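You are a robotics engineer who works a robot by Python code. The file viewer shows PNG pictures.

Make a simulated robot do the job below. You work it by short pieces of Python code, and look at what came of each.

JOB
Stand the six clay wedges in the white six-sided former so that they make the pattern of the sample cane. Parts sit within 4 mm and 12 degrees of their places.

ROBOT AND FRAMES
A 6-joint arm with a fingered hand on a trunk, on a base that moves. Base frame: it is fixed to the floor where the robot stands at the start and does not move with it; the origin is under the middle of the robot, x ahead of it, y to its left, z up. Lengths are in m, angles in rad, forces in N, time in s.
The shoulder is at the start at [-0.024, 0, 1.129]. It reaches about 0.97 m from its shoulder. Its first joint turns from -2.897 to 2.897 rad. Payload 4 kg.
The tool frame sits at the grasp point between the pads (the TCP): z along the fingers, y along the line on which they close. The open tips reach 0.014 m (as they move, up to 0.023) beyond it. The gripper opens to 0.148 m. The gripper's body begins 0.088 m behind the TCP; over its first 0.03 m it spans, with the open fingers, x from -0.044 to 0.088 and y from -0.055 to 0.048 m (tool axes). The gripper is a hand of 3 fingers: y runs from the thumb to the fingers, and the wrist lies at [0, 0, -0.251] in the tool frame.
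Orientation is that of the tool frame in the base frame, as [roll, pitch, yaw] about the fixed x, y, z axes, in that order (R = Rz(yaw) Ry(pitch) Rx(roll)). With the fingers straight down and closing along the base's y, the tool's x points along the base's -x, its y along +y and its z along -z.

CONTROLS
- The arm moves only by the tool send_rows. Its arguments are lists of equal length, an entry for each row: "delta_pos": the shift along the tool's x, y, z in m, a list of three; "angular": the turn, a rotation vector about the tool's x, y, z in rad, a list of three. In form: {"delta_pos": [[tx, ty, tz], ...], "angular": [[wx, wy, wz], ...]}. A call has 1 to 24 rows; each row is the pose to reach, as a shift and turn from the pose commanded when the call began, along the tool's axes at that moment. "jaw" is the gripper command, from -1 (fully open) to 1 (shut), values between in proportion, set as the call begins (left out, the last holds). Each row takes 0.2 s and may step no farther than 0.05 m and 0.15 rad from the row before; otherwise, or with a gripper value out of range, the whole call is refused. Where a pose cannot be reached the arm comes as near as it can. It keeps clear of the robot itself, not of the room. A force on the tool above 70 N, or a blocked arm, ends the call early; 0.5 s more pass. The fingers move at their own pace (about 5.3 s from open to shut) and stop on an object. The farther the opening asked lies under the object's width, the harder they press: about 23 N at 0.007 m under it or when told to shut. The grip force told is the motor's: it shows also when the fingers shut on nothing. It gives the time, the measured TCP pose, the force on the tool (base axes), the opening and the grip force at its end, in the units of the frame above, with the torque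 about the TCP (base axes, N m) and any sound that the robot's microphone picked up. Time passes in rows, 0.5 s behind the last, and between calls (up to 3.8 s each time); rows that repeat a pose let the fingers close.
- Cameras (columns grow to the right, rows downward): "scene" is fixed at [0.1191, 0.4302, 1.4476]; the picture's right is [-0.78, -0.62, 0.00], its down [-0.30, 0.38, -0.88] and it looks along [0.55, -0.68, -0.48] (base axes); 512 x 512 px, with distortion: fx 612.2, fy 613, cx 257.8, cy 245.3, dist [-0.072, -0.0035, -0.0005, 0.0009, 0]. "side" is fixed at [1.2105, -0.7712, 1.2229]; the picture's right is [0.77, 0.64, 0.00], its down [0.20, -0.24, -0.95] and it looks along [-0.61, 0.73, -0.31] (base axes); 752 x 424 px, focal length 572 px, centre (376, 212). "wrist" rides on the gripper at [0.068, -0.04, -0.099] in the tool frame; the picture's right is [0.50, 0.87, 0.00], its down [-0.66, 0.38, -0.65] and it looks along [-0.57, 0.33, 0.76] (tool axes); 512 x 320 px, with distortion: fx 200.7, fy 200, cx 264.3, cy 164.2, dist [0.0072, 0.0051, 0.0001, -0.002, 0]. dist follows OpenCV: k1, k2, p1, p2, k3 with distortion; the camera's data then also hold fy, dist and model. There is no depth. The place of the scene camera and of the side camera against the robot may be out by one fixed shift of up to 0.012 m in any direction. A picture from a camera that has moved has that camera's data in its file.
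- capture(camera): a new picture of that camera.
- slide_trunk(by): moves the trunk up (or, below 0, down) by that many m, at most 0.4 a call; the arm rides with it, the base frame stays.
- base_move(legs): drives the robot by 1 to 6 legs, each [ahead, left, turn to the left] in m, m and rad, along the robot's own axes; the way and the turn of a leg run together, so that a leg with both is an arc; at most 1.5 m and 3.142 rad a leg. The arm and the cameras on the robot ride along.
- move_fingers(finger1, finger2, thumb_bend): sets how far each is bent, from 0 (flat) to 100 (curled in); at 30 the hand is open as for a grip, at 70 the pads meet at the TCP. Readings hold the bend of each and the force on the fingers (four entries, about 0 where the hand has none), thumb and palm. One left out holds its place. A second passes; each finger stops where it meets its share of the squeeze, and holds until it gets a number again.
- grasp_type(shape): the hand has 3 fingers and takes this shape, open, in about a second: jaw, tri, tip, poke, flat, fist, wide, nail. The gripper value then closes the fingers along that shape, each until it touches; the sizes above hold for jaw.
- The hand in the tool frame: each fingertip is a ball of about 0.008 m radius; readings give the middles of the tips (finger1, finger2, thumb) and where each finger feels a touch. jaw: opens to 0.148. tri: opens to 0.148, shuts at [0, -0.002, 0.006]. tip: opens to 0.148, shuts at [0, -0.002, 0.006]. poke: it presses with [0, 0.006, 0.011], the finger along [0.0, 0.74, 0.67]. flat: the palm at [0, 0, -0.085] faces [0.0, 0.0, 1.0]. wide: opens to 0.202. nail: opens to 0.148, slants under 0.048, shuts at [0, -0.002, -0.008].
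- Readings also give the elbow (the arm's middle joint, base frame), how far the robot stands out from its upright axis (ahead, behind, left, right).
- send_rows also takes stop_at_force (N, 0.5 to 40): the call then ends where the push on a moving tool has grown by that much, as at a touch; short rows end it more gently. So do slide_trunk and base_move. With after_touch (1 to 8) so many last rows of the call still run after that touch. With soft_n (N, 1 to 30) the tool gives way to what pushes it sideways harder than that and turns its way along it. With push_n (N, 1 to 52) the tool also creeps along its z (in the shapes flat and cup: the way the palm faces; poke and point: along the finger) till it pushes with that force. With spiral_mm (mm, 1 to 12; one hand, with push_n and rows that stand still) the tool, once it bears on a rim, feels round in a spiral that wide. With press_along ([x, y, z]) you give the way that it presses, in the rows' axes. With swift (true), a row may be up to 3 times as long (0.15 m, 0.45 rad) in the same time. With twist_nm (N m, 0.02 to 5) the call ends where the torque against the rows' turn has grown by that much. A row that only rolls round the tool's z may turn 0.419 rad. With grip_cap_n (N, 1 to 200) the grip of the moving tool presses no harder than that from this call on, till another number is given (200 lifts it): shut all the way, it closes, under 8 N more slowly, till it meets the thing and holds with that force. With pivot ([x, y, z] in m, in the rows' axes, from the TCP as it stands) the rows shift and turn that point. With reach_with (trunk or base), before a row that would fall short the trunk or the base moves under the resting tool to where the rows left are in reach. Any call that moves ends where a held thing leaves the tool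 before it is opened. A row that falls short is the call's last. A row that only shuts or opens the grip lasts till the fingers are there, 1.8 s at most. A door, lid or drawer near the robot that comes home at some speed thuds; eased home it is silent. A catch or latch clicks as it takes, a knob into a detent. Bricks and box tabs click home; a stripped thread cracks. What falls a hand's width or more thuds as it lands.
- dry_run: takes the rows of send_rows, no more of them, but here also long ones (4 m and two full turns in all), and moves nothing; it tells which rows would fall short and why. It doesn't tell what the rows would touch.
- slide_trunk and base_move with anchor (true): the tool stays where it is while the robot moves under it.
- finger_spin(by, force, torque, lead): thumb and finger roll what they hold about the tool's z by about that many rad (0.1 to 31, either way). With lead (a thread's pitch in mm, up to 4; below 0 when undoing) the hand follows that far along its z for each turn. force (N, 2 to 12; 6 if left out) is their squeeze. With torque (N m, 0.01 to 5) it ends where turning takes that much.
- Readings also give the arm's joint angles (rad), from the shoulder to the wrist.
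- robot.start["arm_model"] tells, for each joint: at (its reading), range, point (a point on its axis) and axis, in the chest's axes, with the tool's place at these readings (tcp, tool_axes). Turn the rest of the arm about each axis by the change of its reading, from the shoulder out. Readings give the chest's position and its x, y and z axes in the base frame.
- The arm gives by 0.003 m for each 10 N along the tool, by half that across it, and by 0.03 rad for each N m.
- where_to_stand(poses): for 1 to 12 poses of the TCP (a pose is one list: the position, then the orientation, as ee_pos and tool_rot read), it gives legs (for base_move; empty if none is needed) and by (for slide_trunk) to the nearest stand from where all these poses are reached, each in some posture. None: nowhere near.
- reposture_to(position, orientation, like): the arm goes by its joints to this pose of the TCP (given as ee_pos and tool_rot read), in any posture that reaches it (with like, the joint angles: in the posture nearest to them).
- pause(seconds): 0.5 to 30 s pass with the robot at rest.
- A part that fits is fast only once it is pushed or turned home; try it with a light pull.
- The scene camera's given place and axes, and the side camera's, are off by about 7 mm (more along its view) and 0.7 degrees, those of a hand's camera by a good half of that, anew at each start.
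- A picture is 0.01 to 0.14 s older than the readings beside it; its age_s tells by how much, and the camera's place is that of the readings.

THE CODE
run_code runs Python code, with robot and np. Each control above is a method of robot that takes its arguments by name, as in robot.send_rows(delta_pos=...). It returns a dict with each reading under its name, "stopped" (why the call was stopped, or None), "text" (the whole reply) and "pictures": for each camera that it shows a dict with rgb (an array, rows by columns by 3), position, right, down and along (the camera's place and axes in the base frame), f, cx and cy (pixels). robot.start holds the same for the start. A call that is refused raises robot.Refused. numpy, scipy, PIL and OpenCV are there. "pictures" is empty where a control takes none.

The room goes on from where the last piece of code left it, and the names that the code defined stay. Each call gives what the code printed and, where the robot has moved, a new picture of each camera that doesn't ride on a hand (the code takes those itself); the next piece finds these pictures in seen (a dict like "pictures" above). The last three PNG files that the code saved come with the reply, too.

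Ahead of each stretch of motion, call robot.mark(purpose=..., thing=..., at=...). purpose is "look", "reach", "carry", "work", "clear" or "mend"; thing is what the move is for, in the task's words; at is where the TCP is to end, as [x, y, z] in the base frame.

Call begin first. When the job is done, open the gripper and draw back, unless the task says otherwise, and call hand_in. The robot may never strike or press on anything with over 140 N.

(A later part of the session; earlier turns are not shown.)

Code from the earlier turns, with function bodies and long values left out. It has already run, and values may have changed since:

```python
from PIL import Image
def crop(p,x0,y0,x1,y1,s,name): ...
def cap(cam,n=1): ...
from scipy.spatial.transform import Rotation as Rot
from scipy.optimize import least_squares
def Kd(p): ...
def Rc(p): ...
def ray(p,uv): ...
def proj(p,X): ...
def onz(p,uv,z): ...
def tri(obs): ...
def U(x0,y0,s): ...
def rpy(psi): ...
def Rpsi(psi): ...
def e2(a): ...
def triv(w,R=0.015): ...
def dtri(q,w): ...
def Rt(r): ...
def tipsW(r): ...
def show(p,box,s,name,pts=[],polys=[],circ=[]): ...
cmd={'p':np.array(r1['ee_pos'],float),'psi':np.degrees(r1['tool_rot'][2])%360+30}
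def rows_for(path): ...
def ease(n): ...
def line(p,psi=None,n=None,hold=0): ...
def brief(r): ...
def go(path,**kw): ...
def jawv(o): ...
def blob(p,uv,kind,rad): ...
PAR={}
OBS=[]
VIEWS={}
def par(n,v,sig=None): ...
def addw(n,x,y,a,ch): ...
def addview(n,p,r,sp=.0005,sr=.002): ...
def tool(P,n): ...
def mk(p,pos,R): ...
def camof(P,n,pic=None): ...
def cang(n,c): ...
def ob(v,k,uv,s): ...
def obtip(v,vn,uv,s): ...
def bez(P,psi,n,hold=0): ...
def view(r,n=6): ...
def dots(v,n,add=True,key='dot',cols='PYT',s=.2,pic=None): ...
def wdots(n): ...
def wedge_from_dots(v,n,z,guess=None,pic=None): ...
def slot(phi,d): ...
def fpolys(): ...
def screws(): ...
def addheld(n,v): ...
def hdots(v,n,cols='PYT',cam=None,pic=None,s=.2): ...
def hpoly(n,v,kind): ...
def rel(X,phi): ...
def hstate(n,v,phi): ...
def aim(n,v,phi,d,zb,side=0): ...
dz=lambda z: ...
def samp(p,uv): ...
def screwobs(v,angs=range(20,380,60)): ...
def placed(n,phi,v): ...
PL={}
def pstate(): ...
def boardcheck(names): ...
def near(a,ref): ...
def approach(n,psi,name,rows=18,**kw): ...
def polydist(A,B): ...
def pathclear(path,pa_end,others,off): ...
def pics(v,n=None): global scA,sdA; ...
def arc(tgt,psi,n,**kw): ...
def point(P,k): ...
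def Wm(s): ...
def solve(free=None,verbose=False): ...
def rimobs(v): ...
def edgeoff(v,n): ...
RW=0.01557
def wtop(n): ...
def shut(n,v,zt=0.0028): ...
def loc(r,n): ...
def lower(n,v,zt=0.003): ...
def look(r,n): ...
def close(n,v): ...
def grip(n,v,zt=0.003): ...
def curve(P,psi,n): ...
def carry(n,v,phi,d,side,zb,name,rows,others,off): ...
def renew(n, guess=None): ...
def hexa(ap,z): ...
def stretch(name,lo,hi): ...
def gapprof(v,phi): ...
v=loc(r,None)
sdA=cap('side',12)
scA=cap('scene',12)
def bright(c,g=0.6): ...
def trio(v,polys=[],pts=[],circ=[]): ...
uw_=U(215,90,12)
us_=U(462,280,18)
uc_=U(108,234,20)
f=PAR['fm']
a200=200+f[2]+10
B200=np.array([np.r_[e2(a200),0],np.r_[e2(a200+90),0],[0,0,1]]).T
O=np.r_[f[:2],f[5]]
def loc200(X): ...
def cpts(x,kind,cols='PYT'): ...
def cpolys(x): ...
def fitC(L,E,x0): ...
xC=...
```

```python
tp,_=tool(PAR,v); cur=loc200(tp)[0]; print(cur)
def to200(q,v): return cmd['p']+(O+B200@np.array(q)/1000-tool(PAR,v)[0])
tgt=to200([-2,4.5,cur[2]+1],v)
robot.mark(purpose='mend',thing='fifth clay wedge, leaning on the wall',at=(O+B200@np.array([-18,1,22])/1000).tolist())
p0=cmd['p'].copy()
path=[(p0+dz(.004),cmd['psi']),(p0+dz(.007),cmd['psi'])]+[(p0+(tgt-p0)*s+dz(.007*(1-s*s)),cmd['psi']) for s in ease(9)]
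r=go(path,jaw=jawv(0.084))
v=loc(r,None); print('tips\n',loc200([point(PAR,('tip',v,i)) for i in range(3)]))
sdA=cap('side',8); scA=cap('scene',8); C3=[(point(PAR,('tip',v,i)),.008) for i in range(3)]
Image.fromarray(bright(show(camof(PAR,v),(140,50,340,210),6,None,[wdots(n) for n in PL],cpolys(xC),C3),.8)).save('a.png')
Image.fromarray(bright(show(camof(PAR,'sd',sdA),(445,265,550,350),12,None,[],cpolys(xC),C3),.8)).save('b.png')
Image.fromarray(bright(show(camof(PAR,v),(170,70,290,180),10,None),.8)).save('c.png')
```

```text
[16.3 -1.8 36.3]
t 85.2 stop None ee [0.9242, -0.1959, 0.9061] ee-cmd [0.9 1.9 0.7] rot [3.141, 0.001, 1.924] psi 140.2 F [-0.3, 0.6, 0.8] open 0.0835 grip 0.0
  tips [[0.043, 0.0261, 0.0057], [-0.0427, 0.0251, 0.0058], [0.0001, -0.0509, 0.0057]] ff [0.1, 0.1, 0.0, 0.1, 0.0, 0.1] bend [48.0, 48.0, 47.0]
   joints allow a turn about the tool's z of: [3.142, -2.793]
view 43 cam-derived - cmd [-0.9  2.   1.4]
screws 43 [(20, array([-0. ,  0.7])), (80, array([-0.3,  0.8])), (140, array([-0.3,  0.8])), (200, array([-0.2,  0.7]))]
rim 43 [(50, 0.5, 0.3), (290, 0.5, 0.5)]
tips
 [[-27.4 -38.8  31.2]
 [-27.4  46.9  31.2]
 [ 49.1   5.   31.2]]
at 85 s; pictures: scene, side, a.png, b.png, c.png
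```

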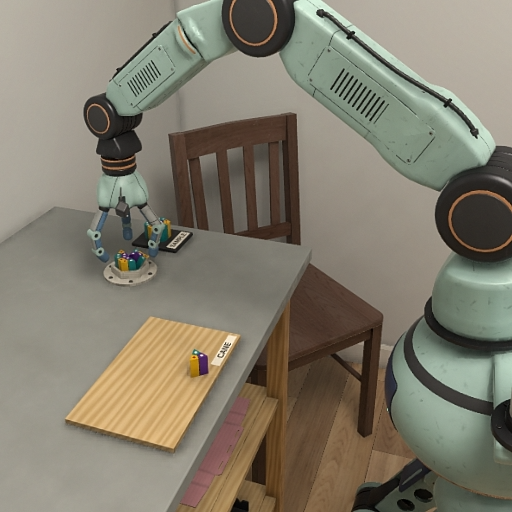

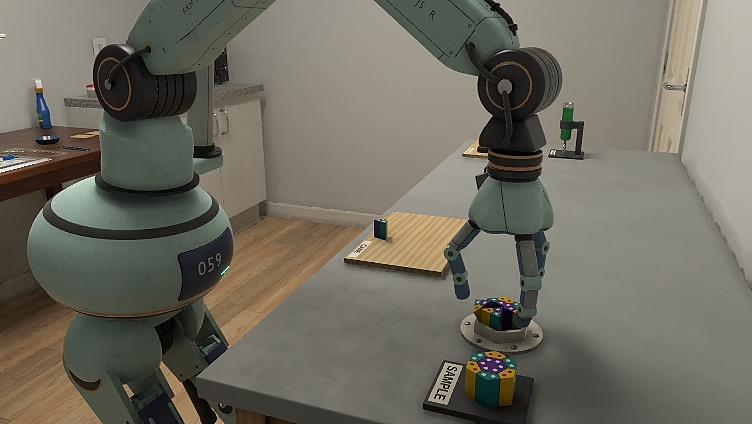

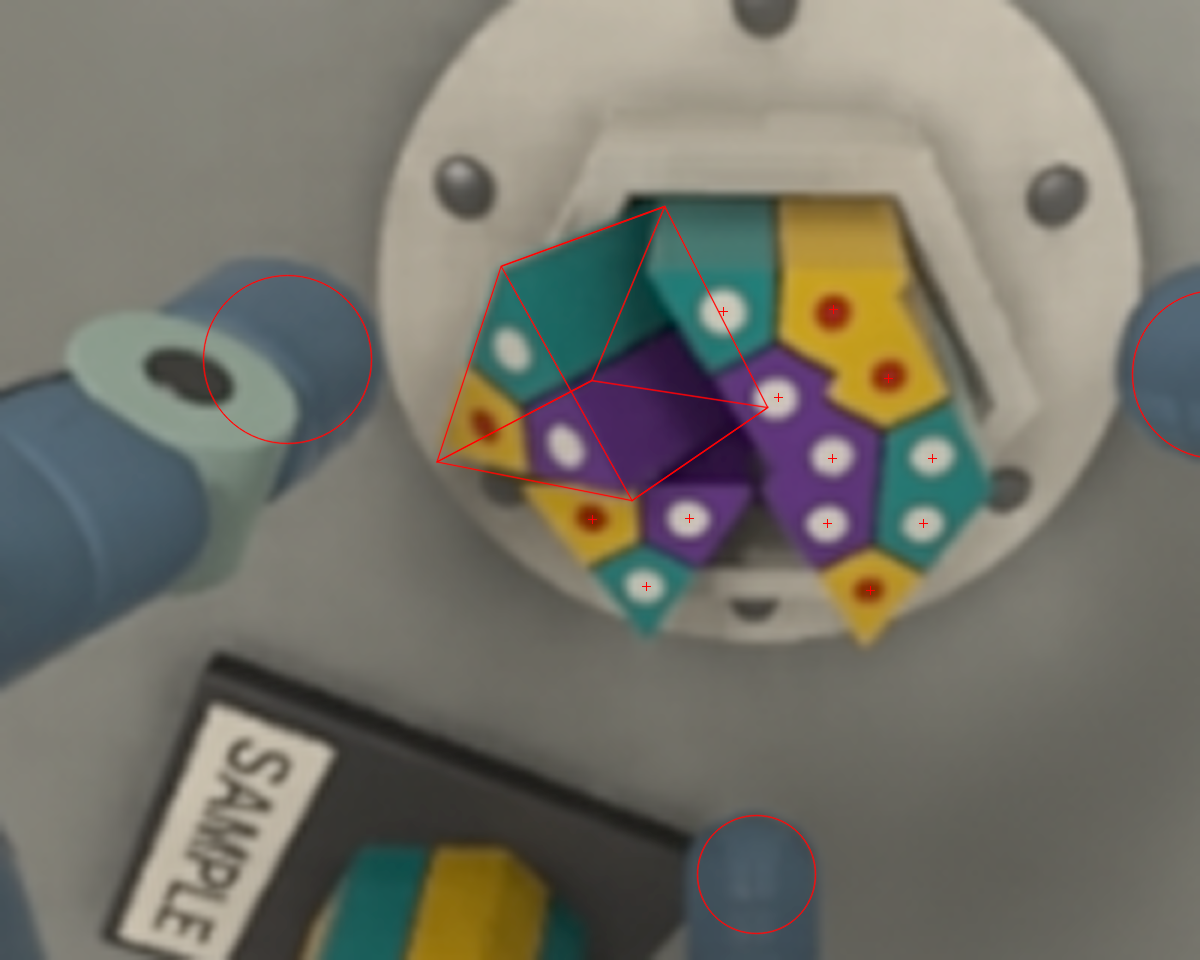

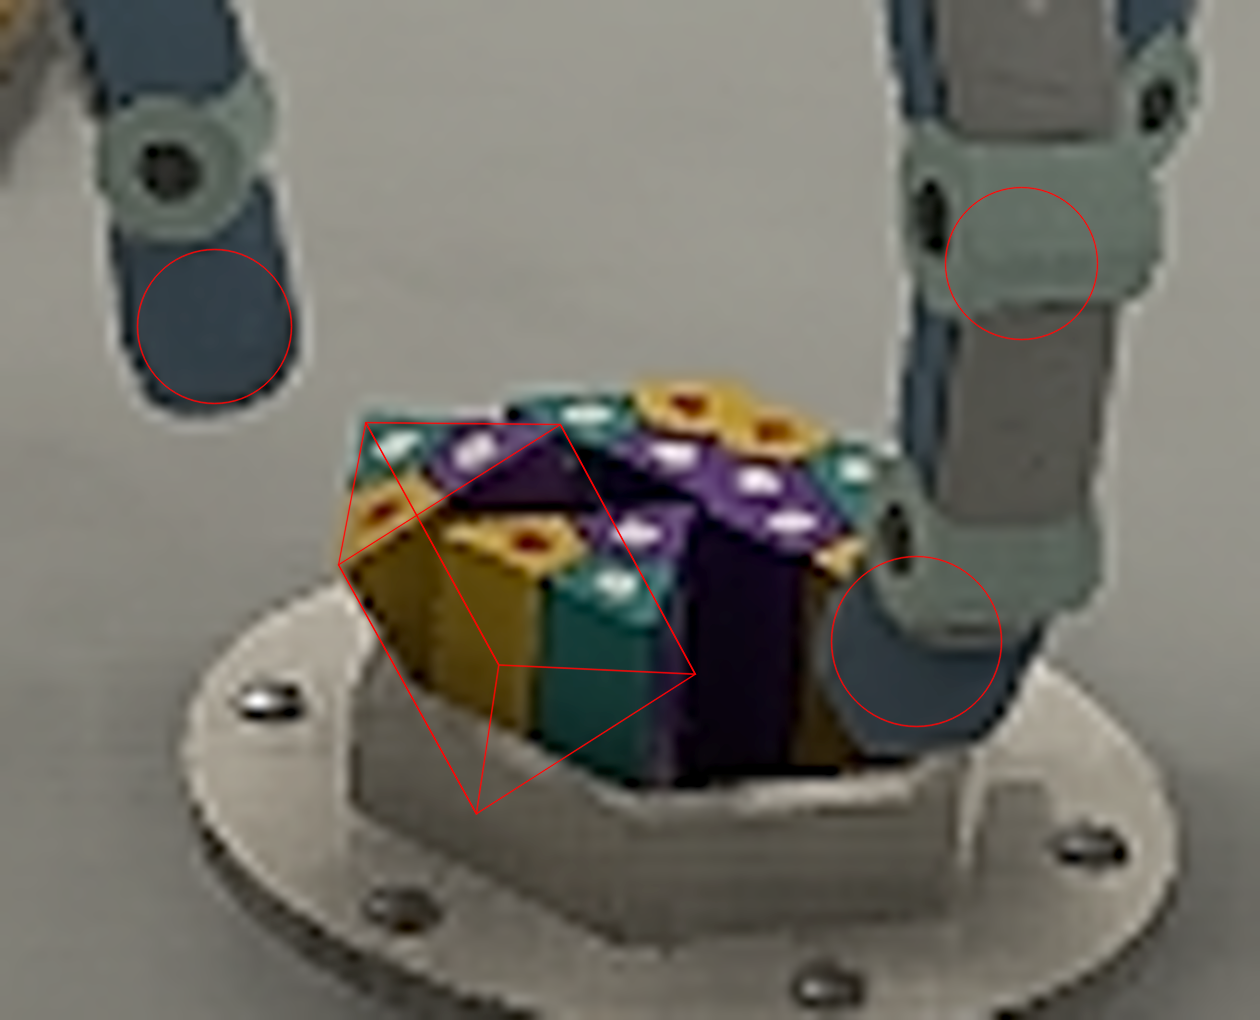

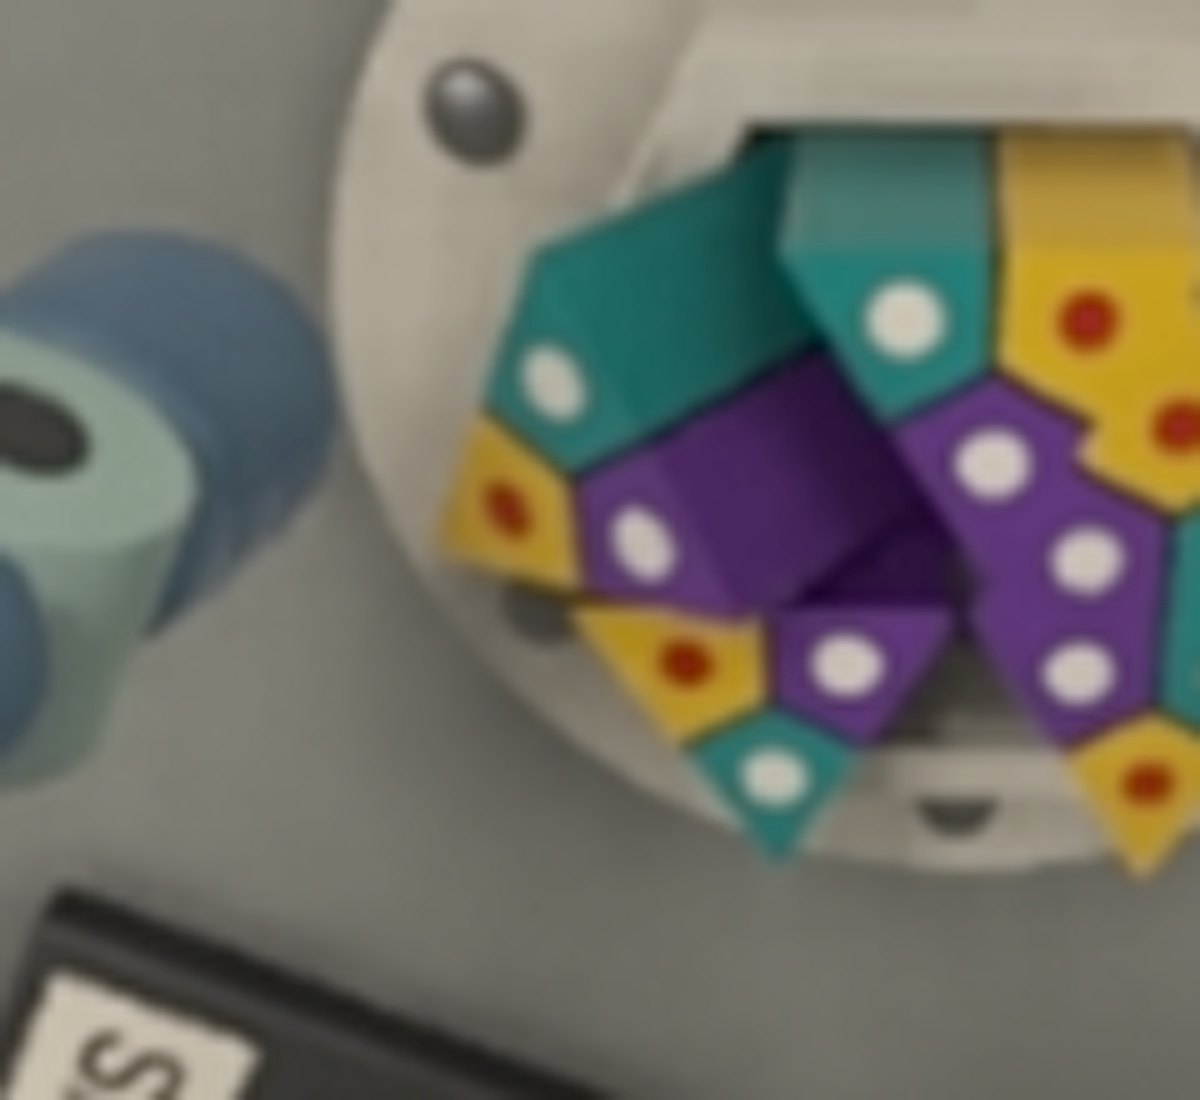

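```python
for n in PL: dots(v,n)
solve(['v'+v]+['w'+n for n in PL]); pstate()
def cfit(v,x0,sdp):
    L=[]
    for k,c in ((v,camof(PAR,v)),('sd',camof(PAR,'sd',sdp))):
        for col in 'PYT':
            q=proj(c,cpts(x0,'dot',col))[0]; L.append((k,'dot',col,blob(c,q,'r' if col=='Y' else 'w',4.8 if k!='sd' else 2.6),.2 if k!='sd' else .3))
    return fitC(L,[],x0)
xC=cfit(v,xC,sdA)
def thumbto(q,v): return cmd['p']+(O+B200@np.array(q)/1000-point(PAR,('tip',v,2)))
Q=[(48.5,5.5,27),(47,5.5,20),(45,5.5,16),(42.5,5.5,15),(40.8,5,16.2),(39,4.3,17.5),(37,3.3,18.6)]
path=[(thumbto(q,v),cmd['psi']) for q in Q]
r=go(path,stop_at_force=2.5)
v=loc(r,None); print('tips\n',loc200([point(PAR,('tip',v,i)) for i in range(3)]))
def mendpics(v):
    global sdA,scA
    sdA=cap('side',8); scA=cap('scene',8); C3=[(point(PAR,('tip',v,i)),.008) for i in range(3)]
    Image.fromarray(bright(show(camof(PAR,v),(140,50,340,210),6,None,[wdots(n) for n in PL]),.8)).save('a.png')
    Image.fromarray(bright(show(camof(PAR,'sd',sdA),(445,265,550,350),12,None),.8)).save('b.png')
mendpics(v)
```

```text
43 Ap [('P', array([-0.1,  0.1])), ('Y', array([-0.2, -0.2])), ('T', array([-0.3,  0. ]))]
43 Bp [('P', array([-0.1,  0.1])), ('Y', array([-0.2,  0. ])), ('T', array([-0.1,  0.1]))]
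43 Fp [('P', array([-0.4,  0.2])), ('Y', array([0. , 0.4])), ('T', array([-0.,  0.]))]
43 Ep [('P', array([ 0. , -0.3])), ('Y', array([ 0. , -0.4])), ('T', array([-0. , -0.4]))]
Ap 260 [ 1.6  1.  17.9] turn 0.5
Bp 20 [ 1.5 -1.3 17.9] turn 0.5
Fp 140 [ 1.4 -1.6 18.1] turn 0.3
Ep 80 [-0.1 -1.6 17.8] turn 0.7
[-0.2  0.  -0.  -0.  -0.1 -0.1  0.3  0.2  0.4 -0.1  0.1 -0. ]
centre [19.8  2.1  5.1] rot [-11.5  27.7   2.8]
top
 [[13.3  5.4 26.2]
 [32.7 18.6 12.9]
 [35.2 -7.8 17.7]] 
bot
 [[ -1.3  -1.1  -1.5]
 [ 18.1  12.1 -14.8]
 [ 20.6 -14.3 -10. ]]
t 87.1 stop None ee [0.9356, -0.1904, 0.8928] ee-cmd [1.6 1.7 0. ] rot [3.141, 0.001, 1.924] psi 140.2 F [0.0, -0.7, 1.1] open 0.0835 grip 0.1
  tips [[0.043, 0.0261, 0.0057], [-0.0427, 0.0251, 0.0058], [0.0001, -0.0509, 0.0057]] ff [0.0, 0.0, 0.1, 0.1, 0.0, 0.0] bend [48.0, 48.0, 47.0]
   joints allow a turn about the tool's z of: [3.142, -2.793]
view 44 cam-derived - cmd [0.4 1.9 1.9]
screws 44 [(80, array([-0.8,  0.9])), (140, array([-0.1,  1.4])), (200, array([0.5, 1. ]))]
rim 44 [(290, 0.5, 0.5)]
tips
 [[-40.1 -40.5  19.6]
 [-40.1  45.2  19.6]
 [ 36.4   3.4  19.6]]
at 87 s; pictures: scene, side, a.png, b.png
```

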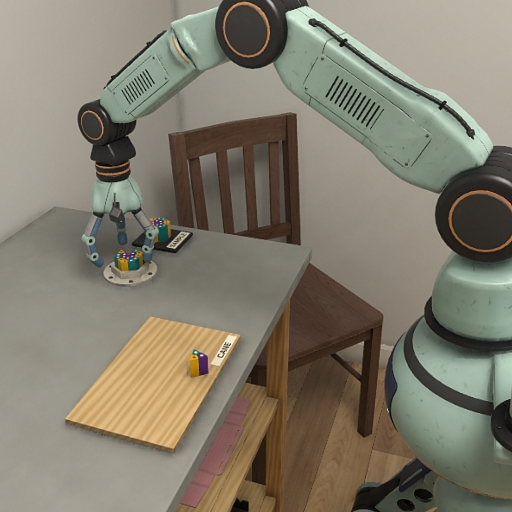

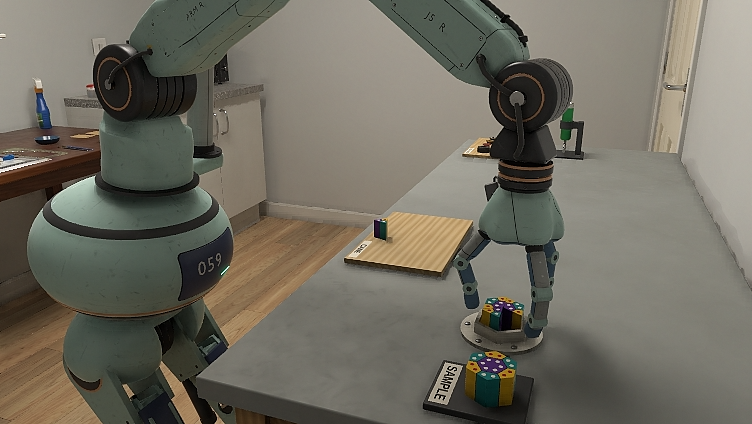

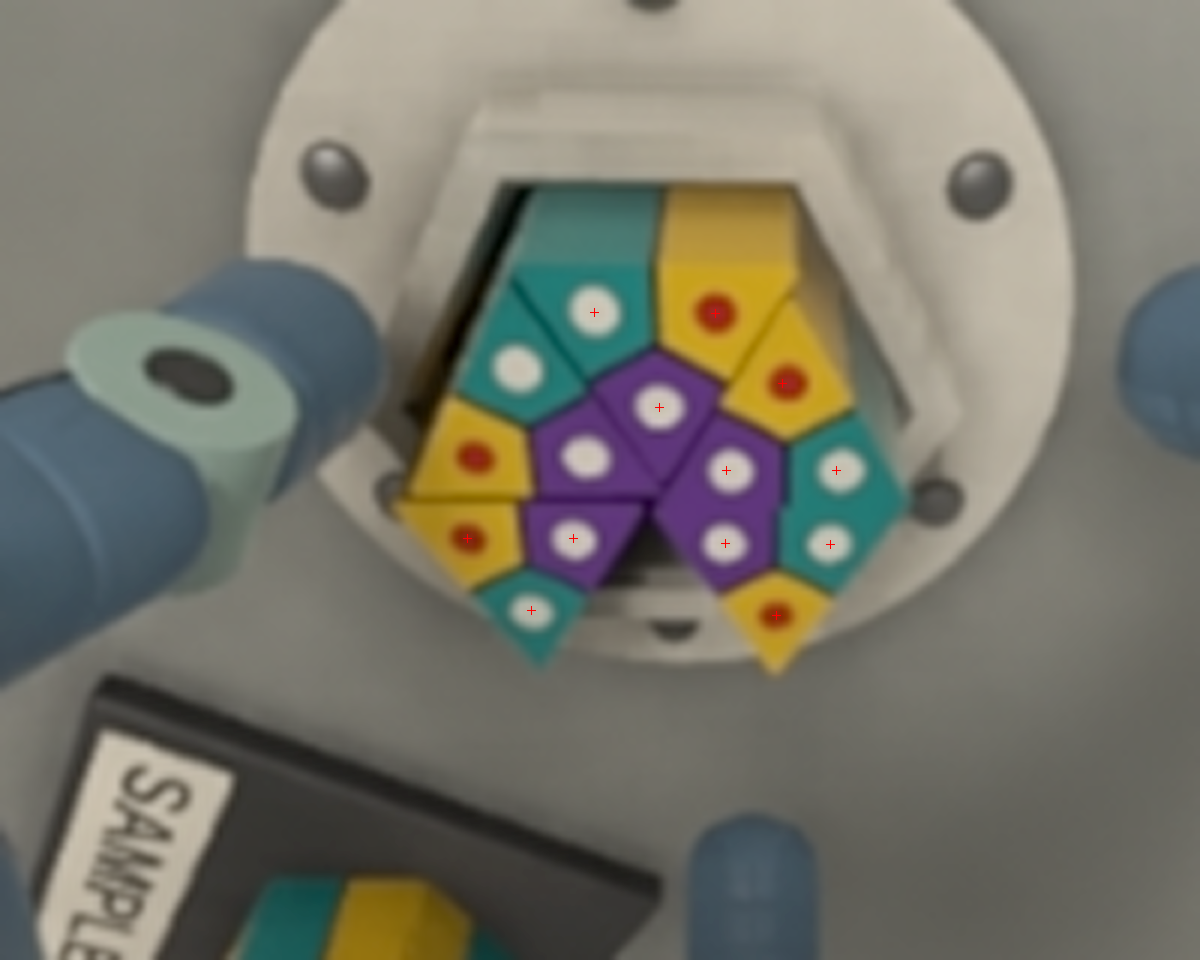

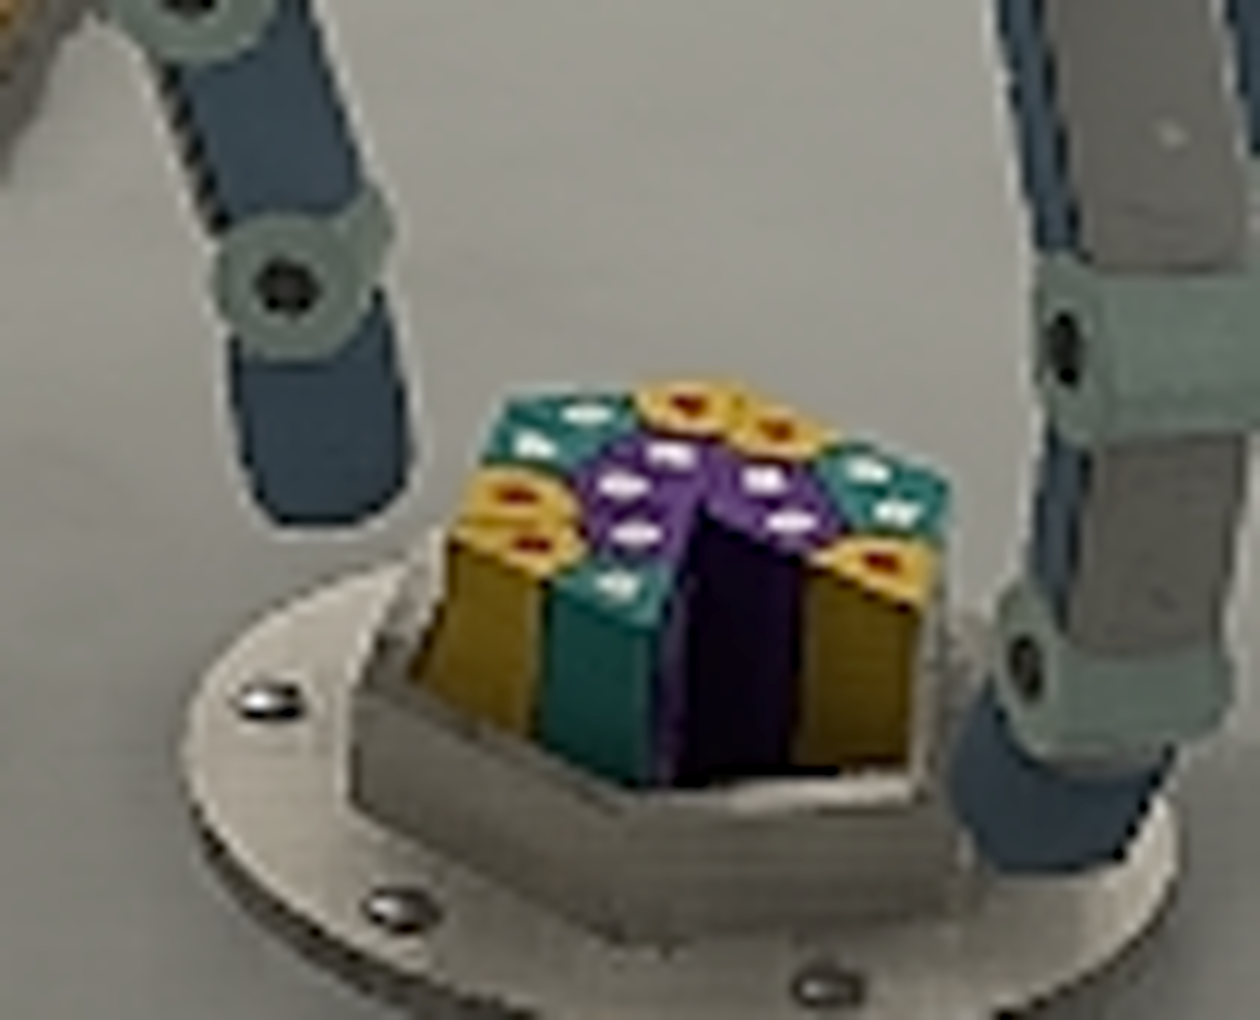

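```python
for n in list(PL): renew(n)
xy,pa=slot(200,-0.0018); PAR['wCp']=np.r_[xy,pa,PAR['fm'][5]+.018]; PL['Cp']=200
for n in PL: dots(v,n); dots('sd',n,pic=sdA,s=.3)
solve(['v'+v]+['w'+n for n in PL]); pstate(); boardcheck('D')
a=PAR['wD']; tgt=np.array([a[0],a[1],0.917])-np.array([0.0003,0.0018,0.0]); p0=cmd['p'].copy(); ro=np.r_[e2(200),0]
first=(p0+ro*.004+dz(.014),cmd['psi'])
sv=dict(cmd); cmd['p']=first[0]
rest=curve([first[0]+dz(.04),np.r_[p0[:2],.955],np.r_[tgt[:2],.955],tgt+dz(.03),tgt],near(a[2],91),19); cmd.update(sv)
robot.mark(purpose='reach',thing='sixth clay wedge',at=[a[0],a[1],0.896])
r=go([first]+rest,jaw=jawv(0.033)); v=view(r); dots(v,'D',add=False)
show(camof(PAR,v),(130,0,410,260),4,'a.png',[wdots(n) for n in 'D'],[wtop(n) for n in 'D']);
sdA=cap('side',8)
for n in PL: dots('sd',n,pic=sdA,add=False)
```

```text
44 Ap [('P', array([0.2, 0.2])), ('Y', array([0.1, 0.2])), ('T', array([0.1, 0.2]))]
sd Ap [('P', array([0.1, 0.2])), ('Y', array([0.4, 0.3])), ('T', array([0.1, 0.1]))]
44 Bp [('P', array([-0.1,  0.1])), ('Y', array([-0. ,  0.1])), ('T', array([-0.1, -0. ]))]
sd Bp [('P', array([0.1, 0.1])), ('Y', array([0. , 0.1])), ('T', array([0.1, 0.1]))]
44 Fp [('P', array([-0., -0.])), ('Y', array([-0.,  0.])), ('T', array([ 0.1, -0.2]))]
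sd Fp [('P', array([0. , 0.2])), ('Y', array([0. , 0.1])), ('T', array([0.1, 0.2]))]
44 Ep [('P', array([0.9, 0.1])), ('Y', array([0.9, 0.1])), ('T', array([0.9, 0. ]))]
sd Ep [('P', array([ 0.6, -0. ])), ('Y', array([ 0.5, -0. ])), ('T', array([0.6, 0. ]))]
44 Cp [('P', array([-0.5, -1.1])), ('Y', array([-0.5, -0.9])), ('T', array([-0.8, -1.1]))]
sd Cp [('P', array([-0.3, -0.1])), ('Y', array([-0.2,  0.1])), ('T', array([-0.4, -0.1]))]
Ap 260 [ 1.6  1.3 17.8] turn 0.4
Bp 20 [ 1.6 -1.4 17.9] turn 0.7
Fp 140 [ 1.3 -1.6 17.9] turn -0.1
Ep 80 [ 0.4 -1.9 17.9] turn 0.9
Cp 200 [-1.3 -0.4 17.9] turn 1.0
sc D [('P', array([-0., -0.])), ('Y', array([0.1, 0. ])), ('T', array([0., 0.]))]
t 91.6 stop None ee [0.6117, -0.0541, 0.9152] ee-cmd [-0.7  0.4 -1.8] rot [3.136, 0.0, 1.059] psi 90.7 F [-0.3, 0.9, 0.7] open 0.0331 grip 0.0
  tips [[0.0209, 0.0119, 0.006], [-0.021, 0.0125, 0.0057], [0.0001, -0.0253, 0.0066]] ff [0.0, 0.0, 0.1, 0.0, 0.0, 0.0] bend [61.0, 61.0, 62.0]
   joints allow a turn about the tool's z of: [1.745, -4.189]
view 45 cam-derived - cmd [ 0.1  0.6 -1.1]
45 D [('P', array([-0.1,  1. ])), ('Y', array([-0.1,  1.2])), ('T', array([-0.2,  1. ]))]
sd Ap [('P', array([-0., -0.])), ('Y', array([0.2, 0.1])), ('T', array([-0., -0.]))]
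sd Bp [('P', array([0., 0.])), ('Y', array([-0., -0.])), ('T', array([0., 0.]))]
sd Fp [('P', array([-0. ,  0.1])), ('Y', array([-0., -0.])), ('T', array([-0.,  0.]))]
sd Ep [('P', array([0.1, 0. ])), ('Y', array([ 0., -0.])), ('T', array([0.1, 0.1]))]
sd Cp [('P', array([0.1, 0. ])), ('Y', array([0.1, 0.1])), ('T', array([-0., -0.]))]
at 92 s; pictures: scene, side, a.png
```

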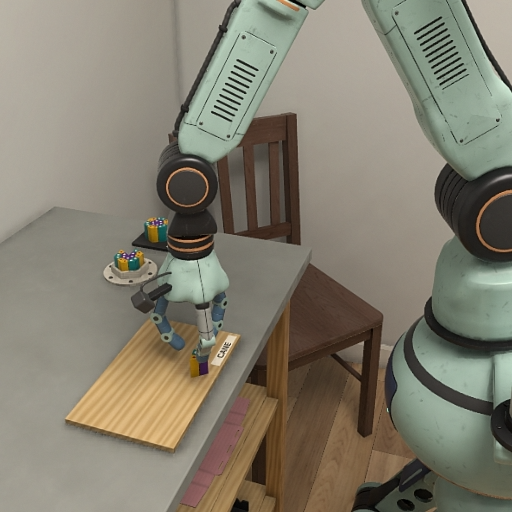

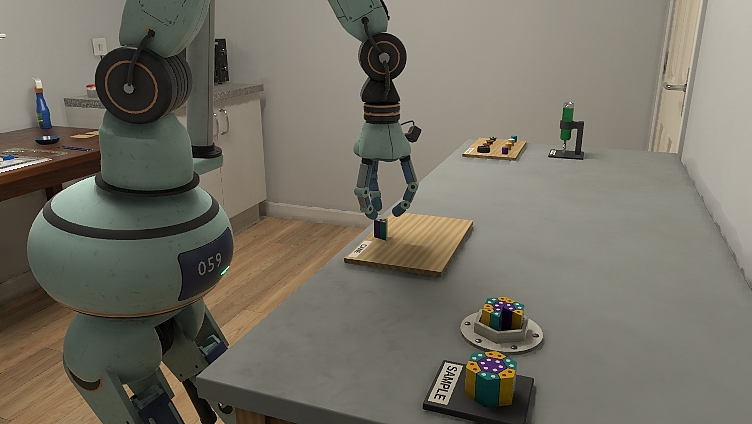

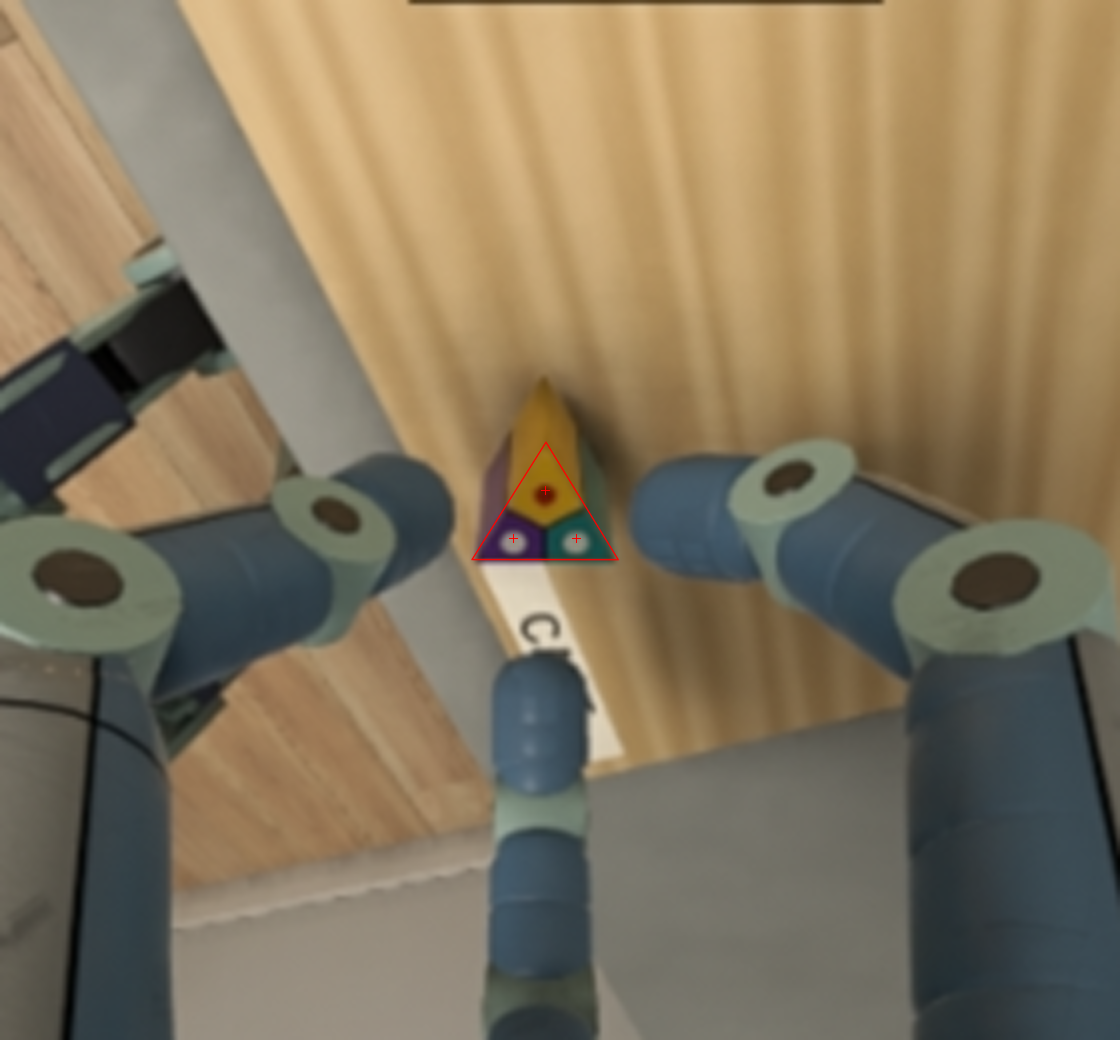

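```python
dots(v,'D'); ob(v,('bot','D','Y'),U(130,0,4)(545,373),.6); solve(['v'+v,'wD'])
GC=np.array([-0.0003,-0.0001])
def lower(n,v,zt=0.003):
    tp,tR=tool(PAR,v); a=PAR['w'+n]; want=np.r_[a[:2],PAR['wg'][0]]-tR@np.r_[GC,zt-0.0003]
    psi_true=np.degrees(np.arctan2(tR[1,0],tR[0,0]))+30; dpsi=(a[2]-psi_true+60)%120-60
    print('move',(1000*(want-tp)).round(1),round(dpsi,1))
    r=go(line(cmd['p']+want-tp,cmd['psi']+dpsi,n=4)); return look(r,n)
v,e=lower('D',v,0.0035)
assert np.hypot(*(e[:2]-GC))<0.0016 and 0.0027<e[2]<0.0042
r,v=close('D',v)
```

```text
45 D [('P', array([-0.1,  1. ])), ('Y', array([-0.1,  1.2])), ('T', array([-0.2,  1. ]))]
move [  0.7   0.8 -19.5] -0.2
t 92.7 stop None ee [0.614, -0.0529, 0.8966] ee-cmd [ 0.8  0.8 -0.9] rot [3.136, 0.0, 1.059] psi 90.7 F [-0.7, 0.6, -0.2] open 0.0331 grip 0.1
  tips [[0.0209, 0.0119, 0.006], [-0.021, 0.0125, 0.0057], [0.0001, -0.0253, 0.0066]] ff [0.0, 0.0, 0.0, 0.0, 0.1, 0.1] bend [61.0, 61.0, 62.0]
   joints allow a turn about the tool's z of: [1.745, -4.189]
view 46 cam-derived - cmd [ 0.6  2.2 -0.7]
46 D [('P', array([-0.3,  0.1])), ('Y', array([-0.2,  0. ])), ('T', array([-0.2,  0.1]))]
wedge in tool [-1.1 -0.9  4. ]
t 94.1 stop None ee [0.6141, -0.053, 0.8969] ee-cmd [ 0.9  0.7 -0.6] rot [3.136, 0.0, 1.061] psi 90.8 F [-0.3, -0.3, 0.0] open 0.011 grip 5.3
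  tips [[0.0111, 0.0072, 0.006], [-0.0126, 0.0073, 0.0062], [0.0002, -0.0117, 0.0061]] ff [4.4, 4.4, 0.0, 0.1, 4.2, 0.0] bend [67.0, 67.0, 67.0]
   mean force: [0.11, 0.02, 0.3]
   touch: [[0.0075, 0.0046, 0.0061], [-0.0066, 0.0041, 0.0062], [-0.0004, -0.0052, 0.0071]]
   joints allow a turn about the tool's z of: [1.745, -4.189]
view 47 cam-derived - cmd [ 0.7  2.2 -0.4]
held D [ 0.6152 -0.0531  0.8926] -149.21038048727604 0.006508352800563335 was [   0.6127   -0.0527 -149.457 ] in tool [-0.0002  0.0014  0.004 ]
at 94 s; pictures: scene, side, a.png
```

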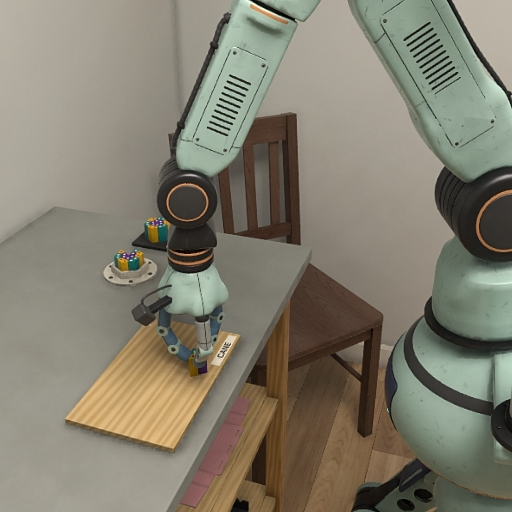

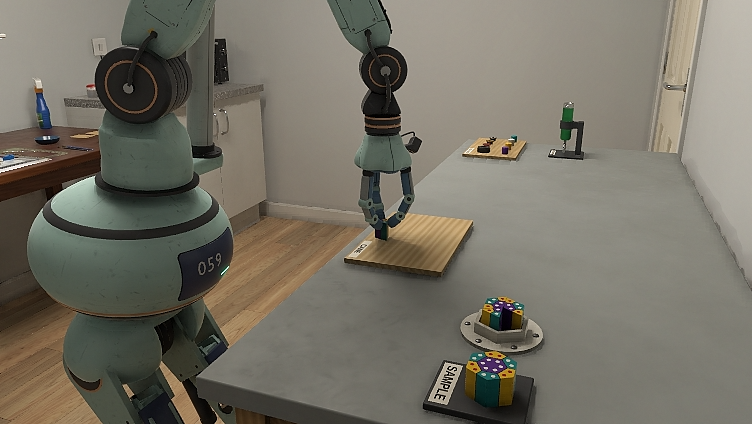

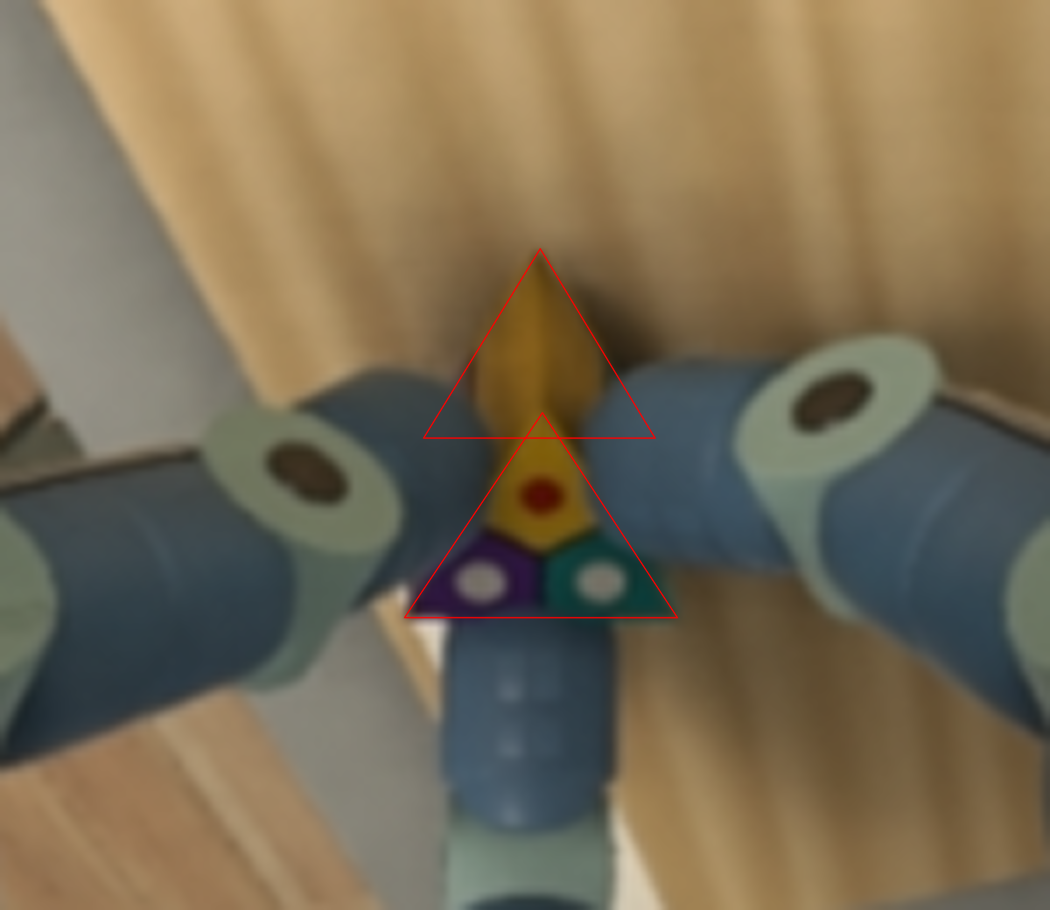

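```python
r,v=carry('D',v,320,0.010,0.0,0.005,'sixth clay wedge',24,list(PL),np.array([0.0005,0.0018,0.0012]))
hstate('D',v,320); pics(v,'D')
```

```text
turn -71.2274978283371 step 0.043291845694297275 0.0714456525897469 clear {'Ap': np.float64(5.0), 'Bp': np.float64(2.6), 'Fp': np.float64(5.2), 'Ep': np.float64(7.1), 'Cp': np.float64(8.7)}
t 99.2 stop None ee [0.9402, -0.2063, 0.9092] ee-cmd [1.2 2.3 0.2] rot [-3.139, 0.0, -0.187] psi 379.3 F [-0.5, -0.6, -0.5] open 0.0116 grip 4.8
  tips [[0.0111, 0.0072, 0.006], [-0.0126, 0.0073, 0.0062], [0.0002, -0.0117, 0.0061]] ff [4.0, 4.0, 0.0, 0.0, 4.3, 0.0] bend [67.0, 66.0, 67.0]
   touch: [[0.0072, 0.0043, 0.0056], [-0.0084, 0.0043, 0.0066], [0.0002, -0.0055, 0.0059]]
   joints allow a turn about the tool's z of: [1.047, -4.887]
view 48 cam-derived - cmd [2.1 2.8 0.4]
screws 48 [(80, array([-0.5, -1.5])), (200, array([1. , 0.7])), (320, array([-0.2, -1.8]))]
rim 48 []
hdots 48 D [('P', array([-0.5,  0.3])), ('Y', array([0. , 0.5])), ('T', array([-0.6,  0.6]))]
held D top (out,side,over rim) [ 9.3 -0.  36.1] bottom [9.2 0.1 3.9] turn -2.0
at 99 s; pictures: scene, side, a.png, b.png, c.png
```

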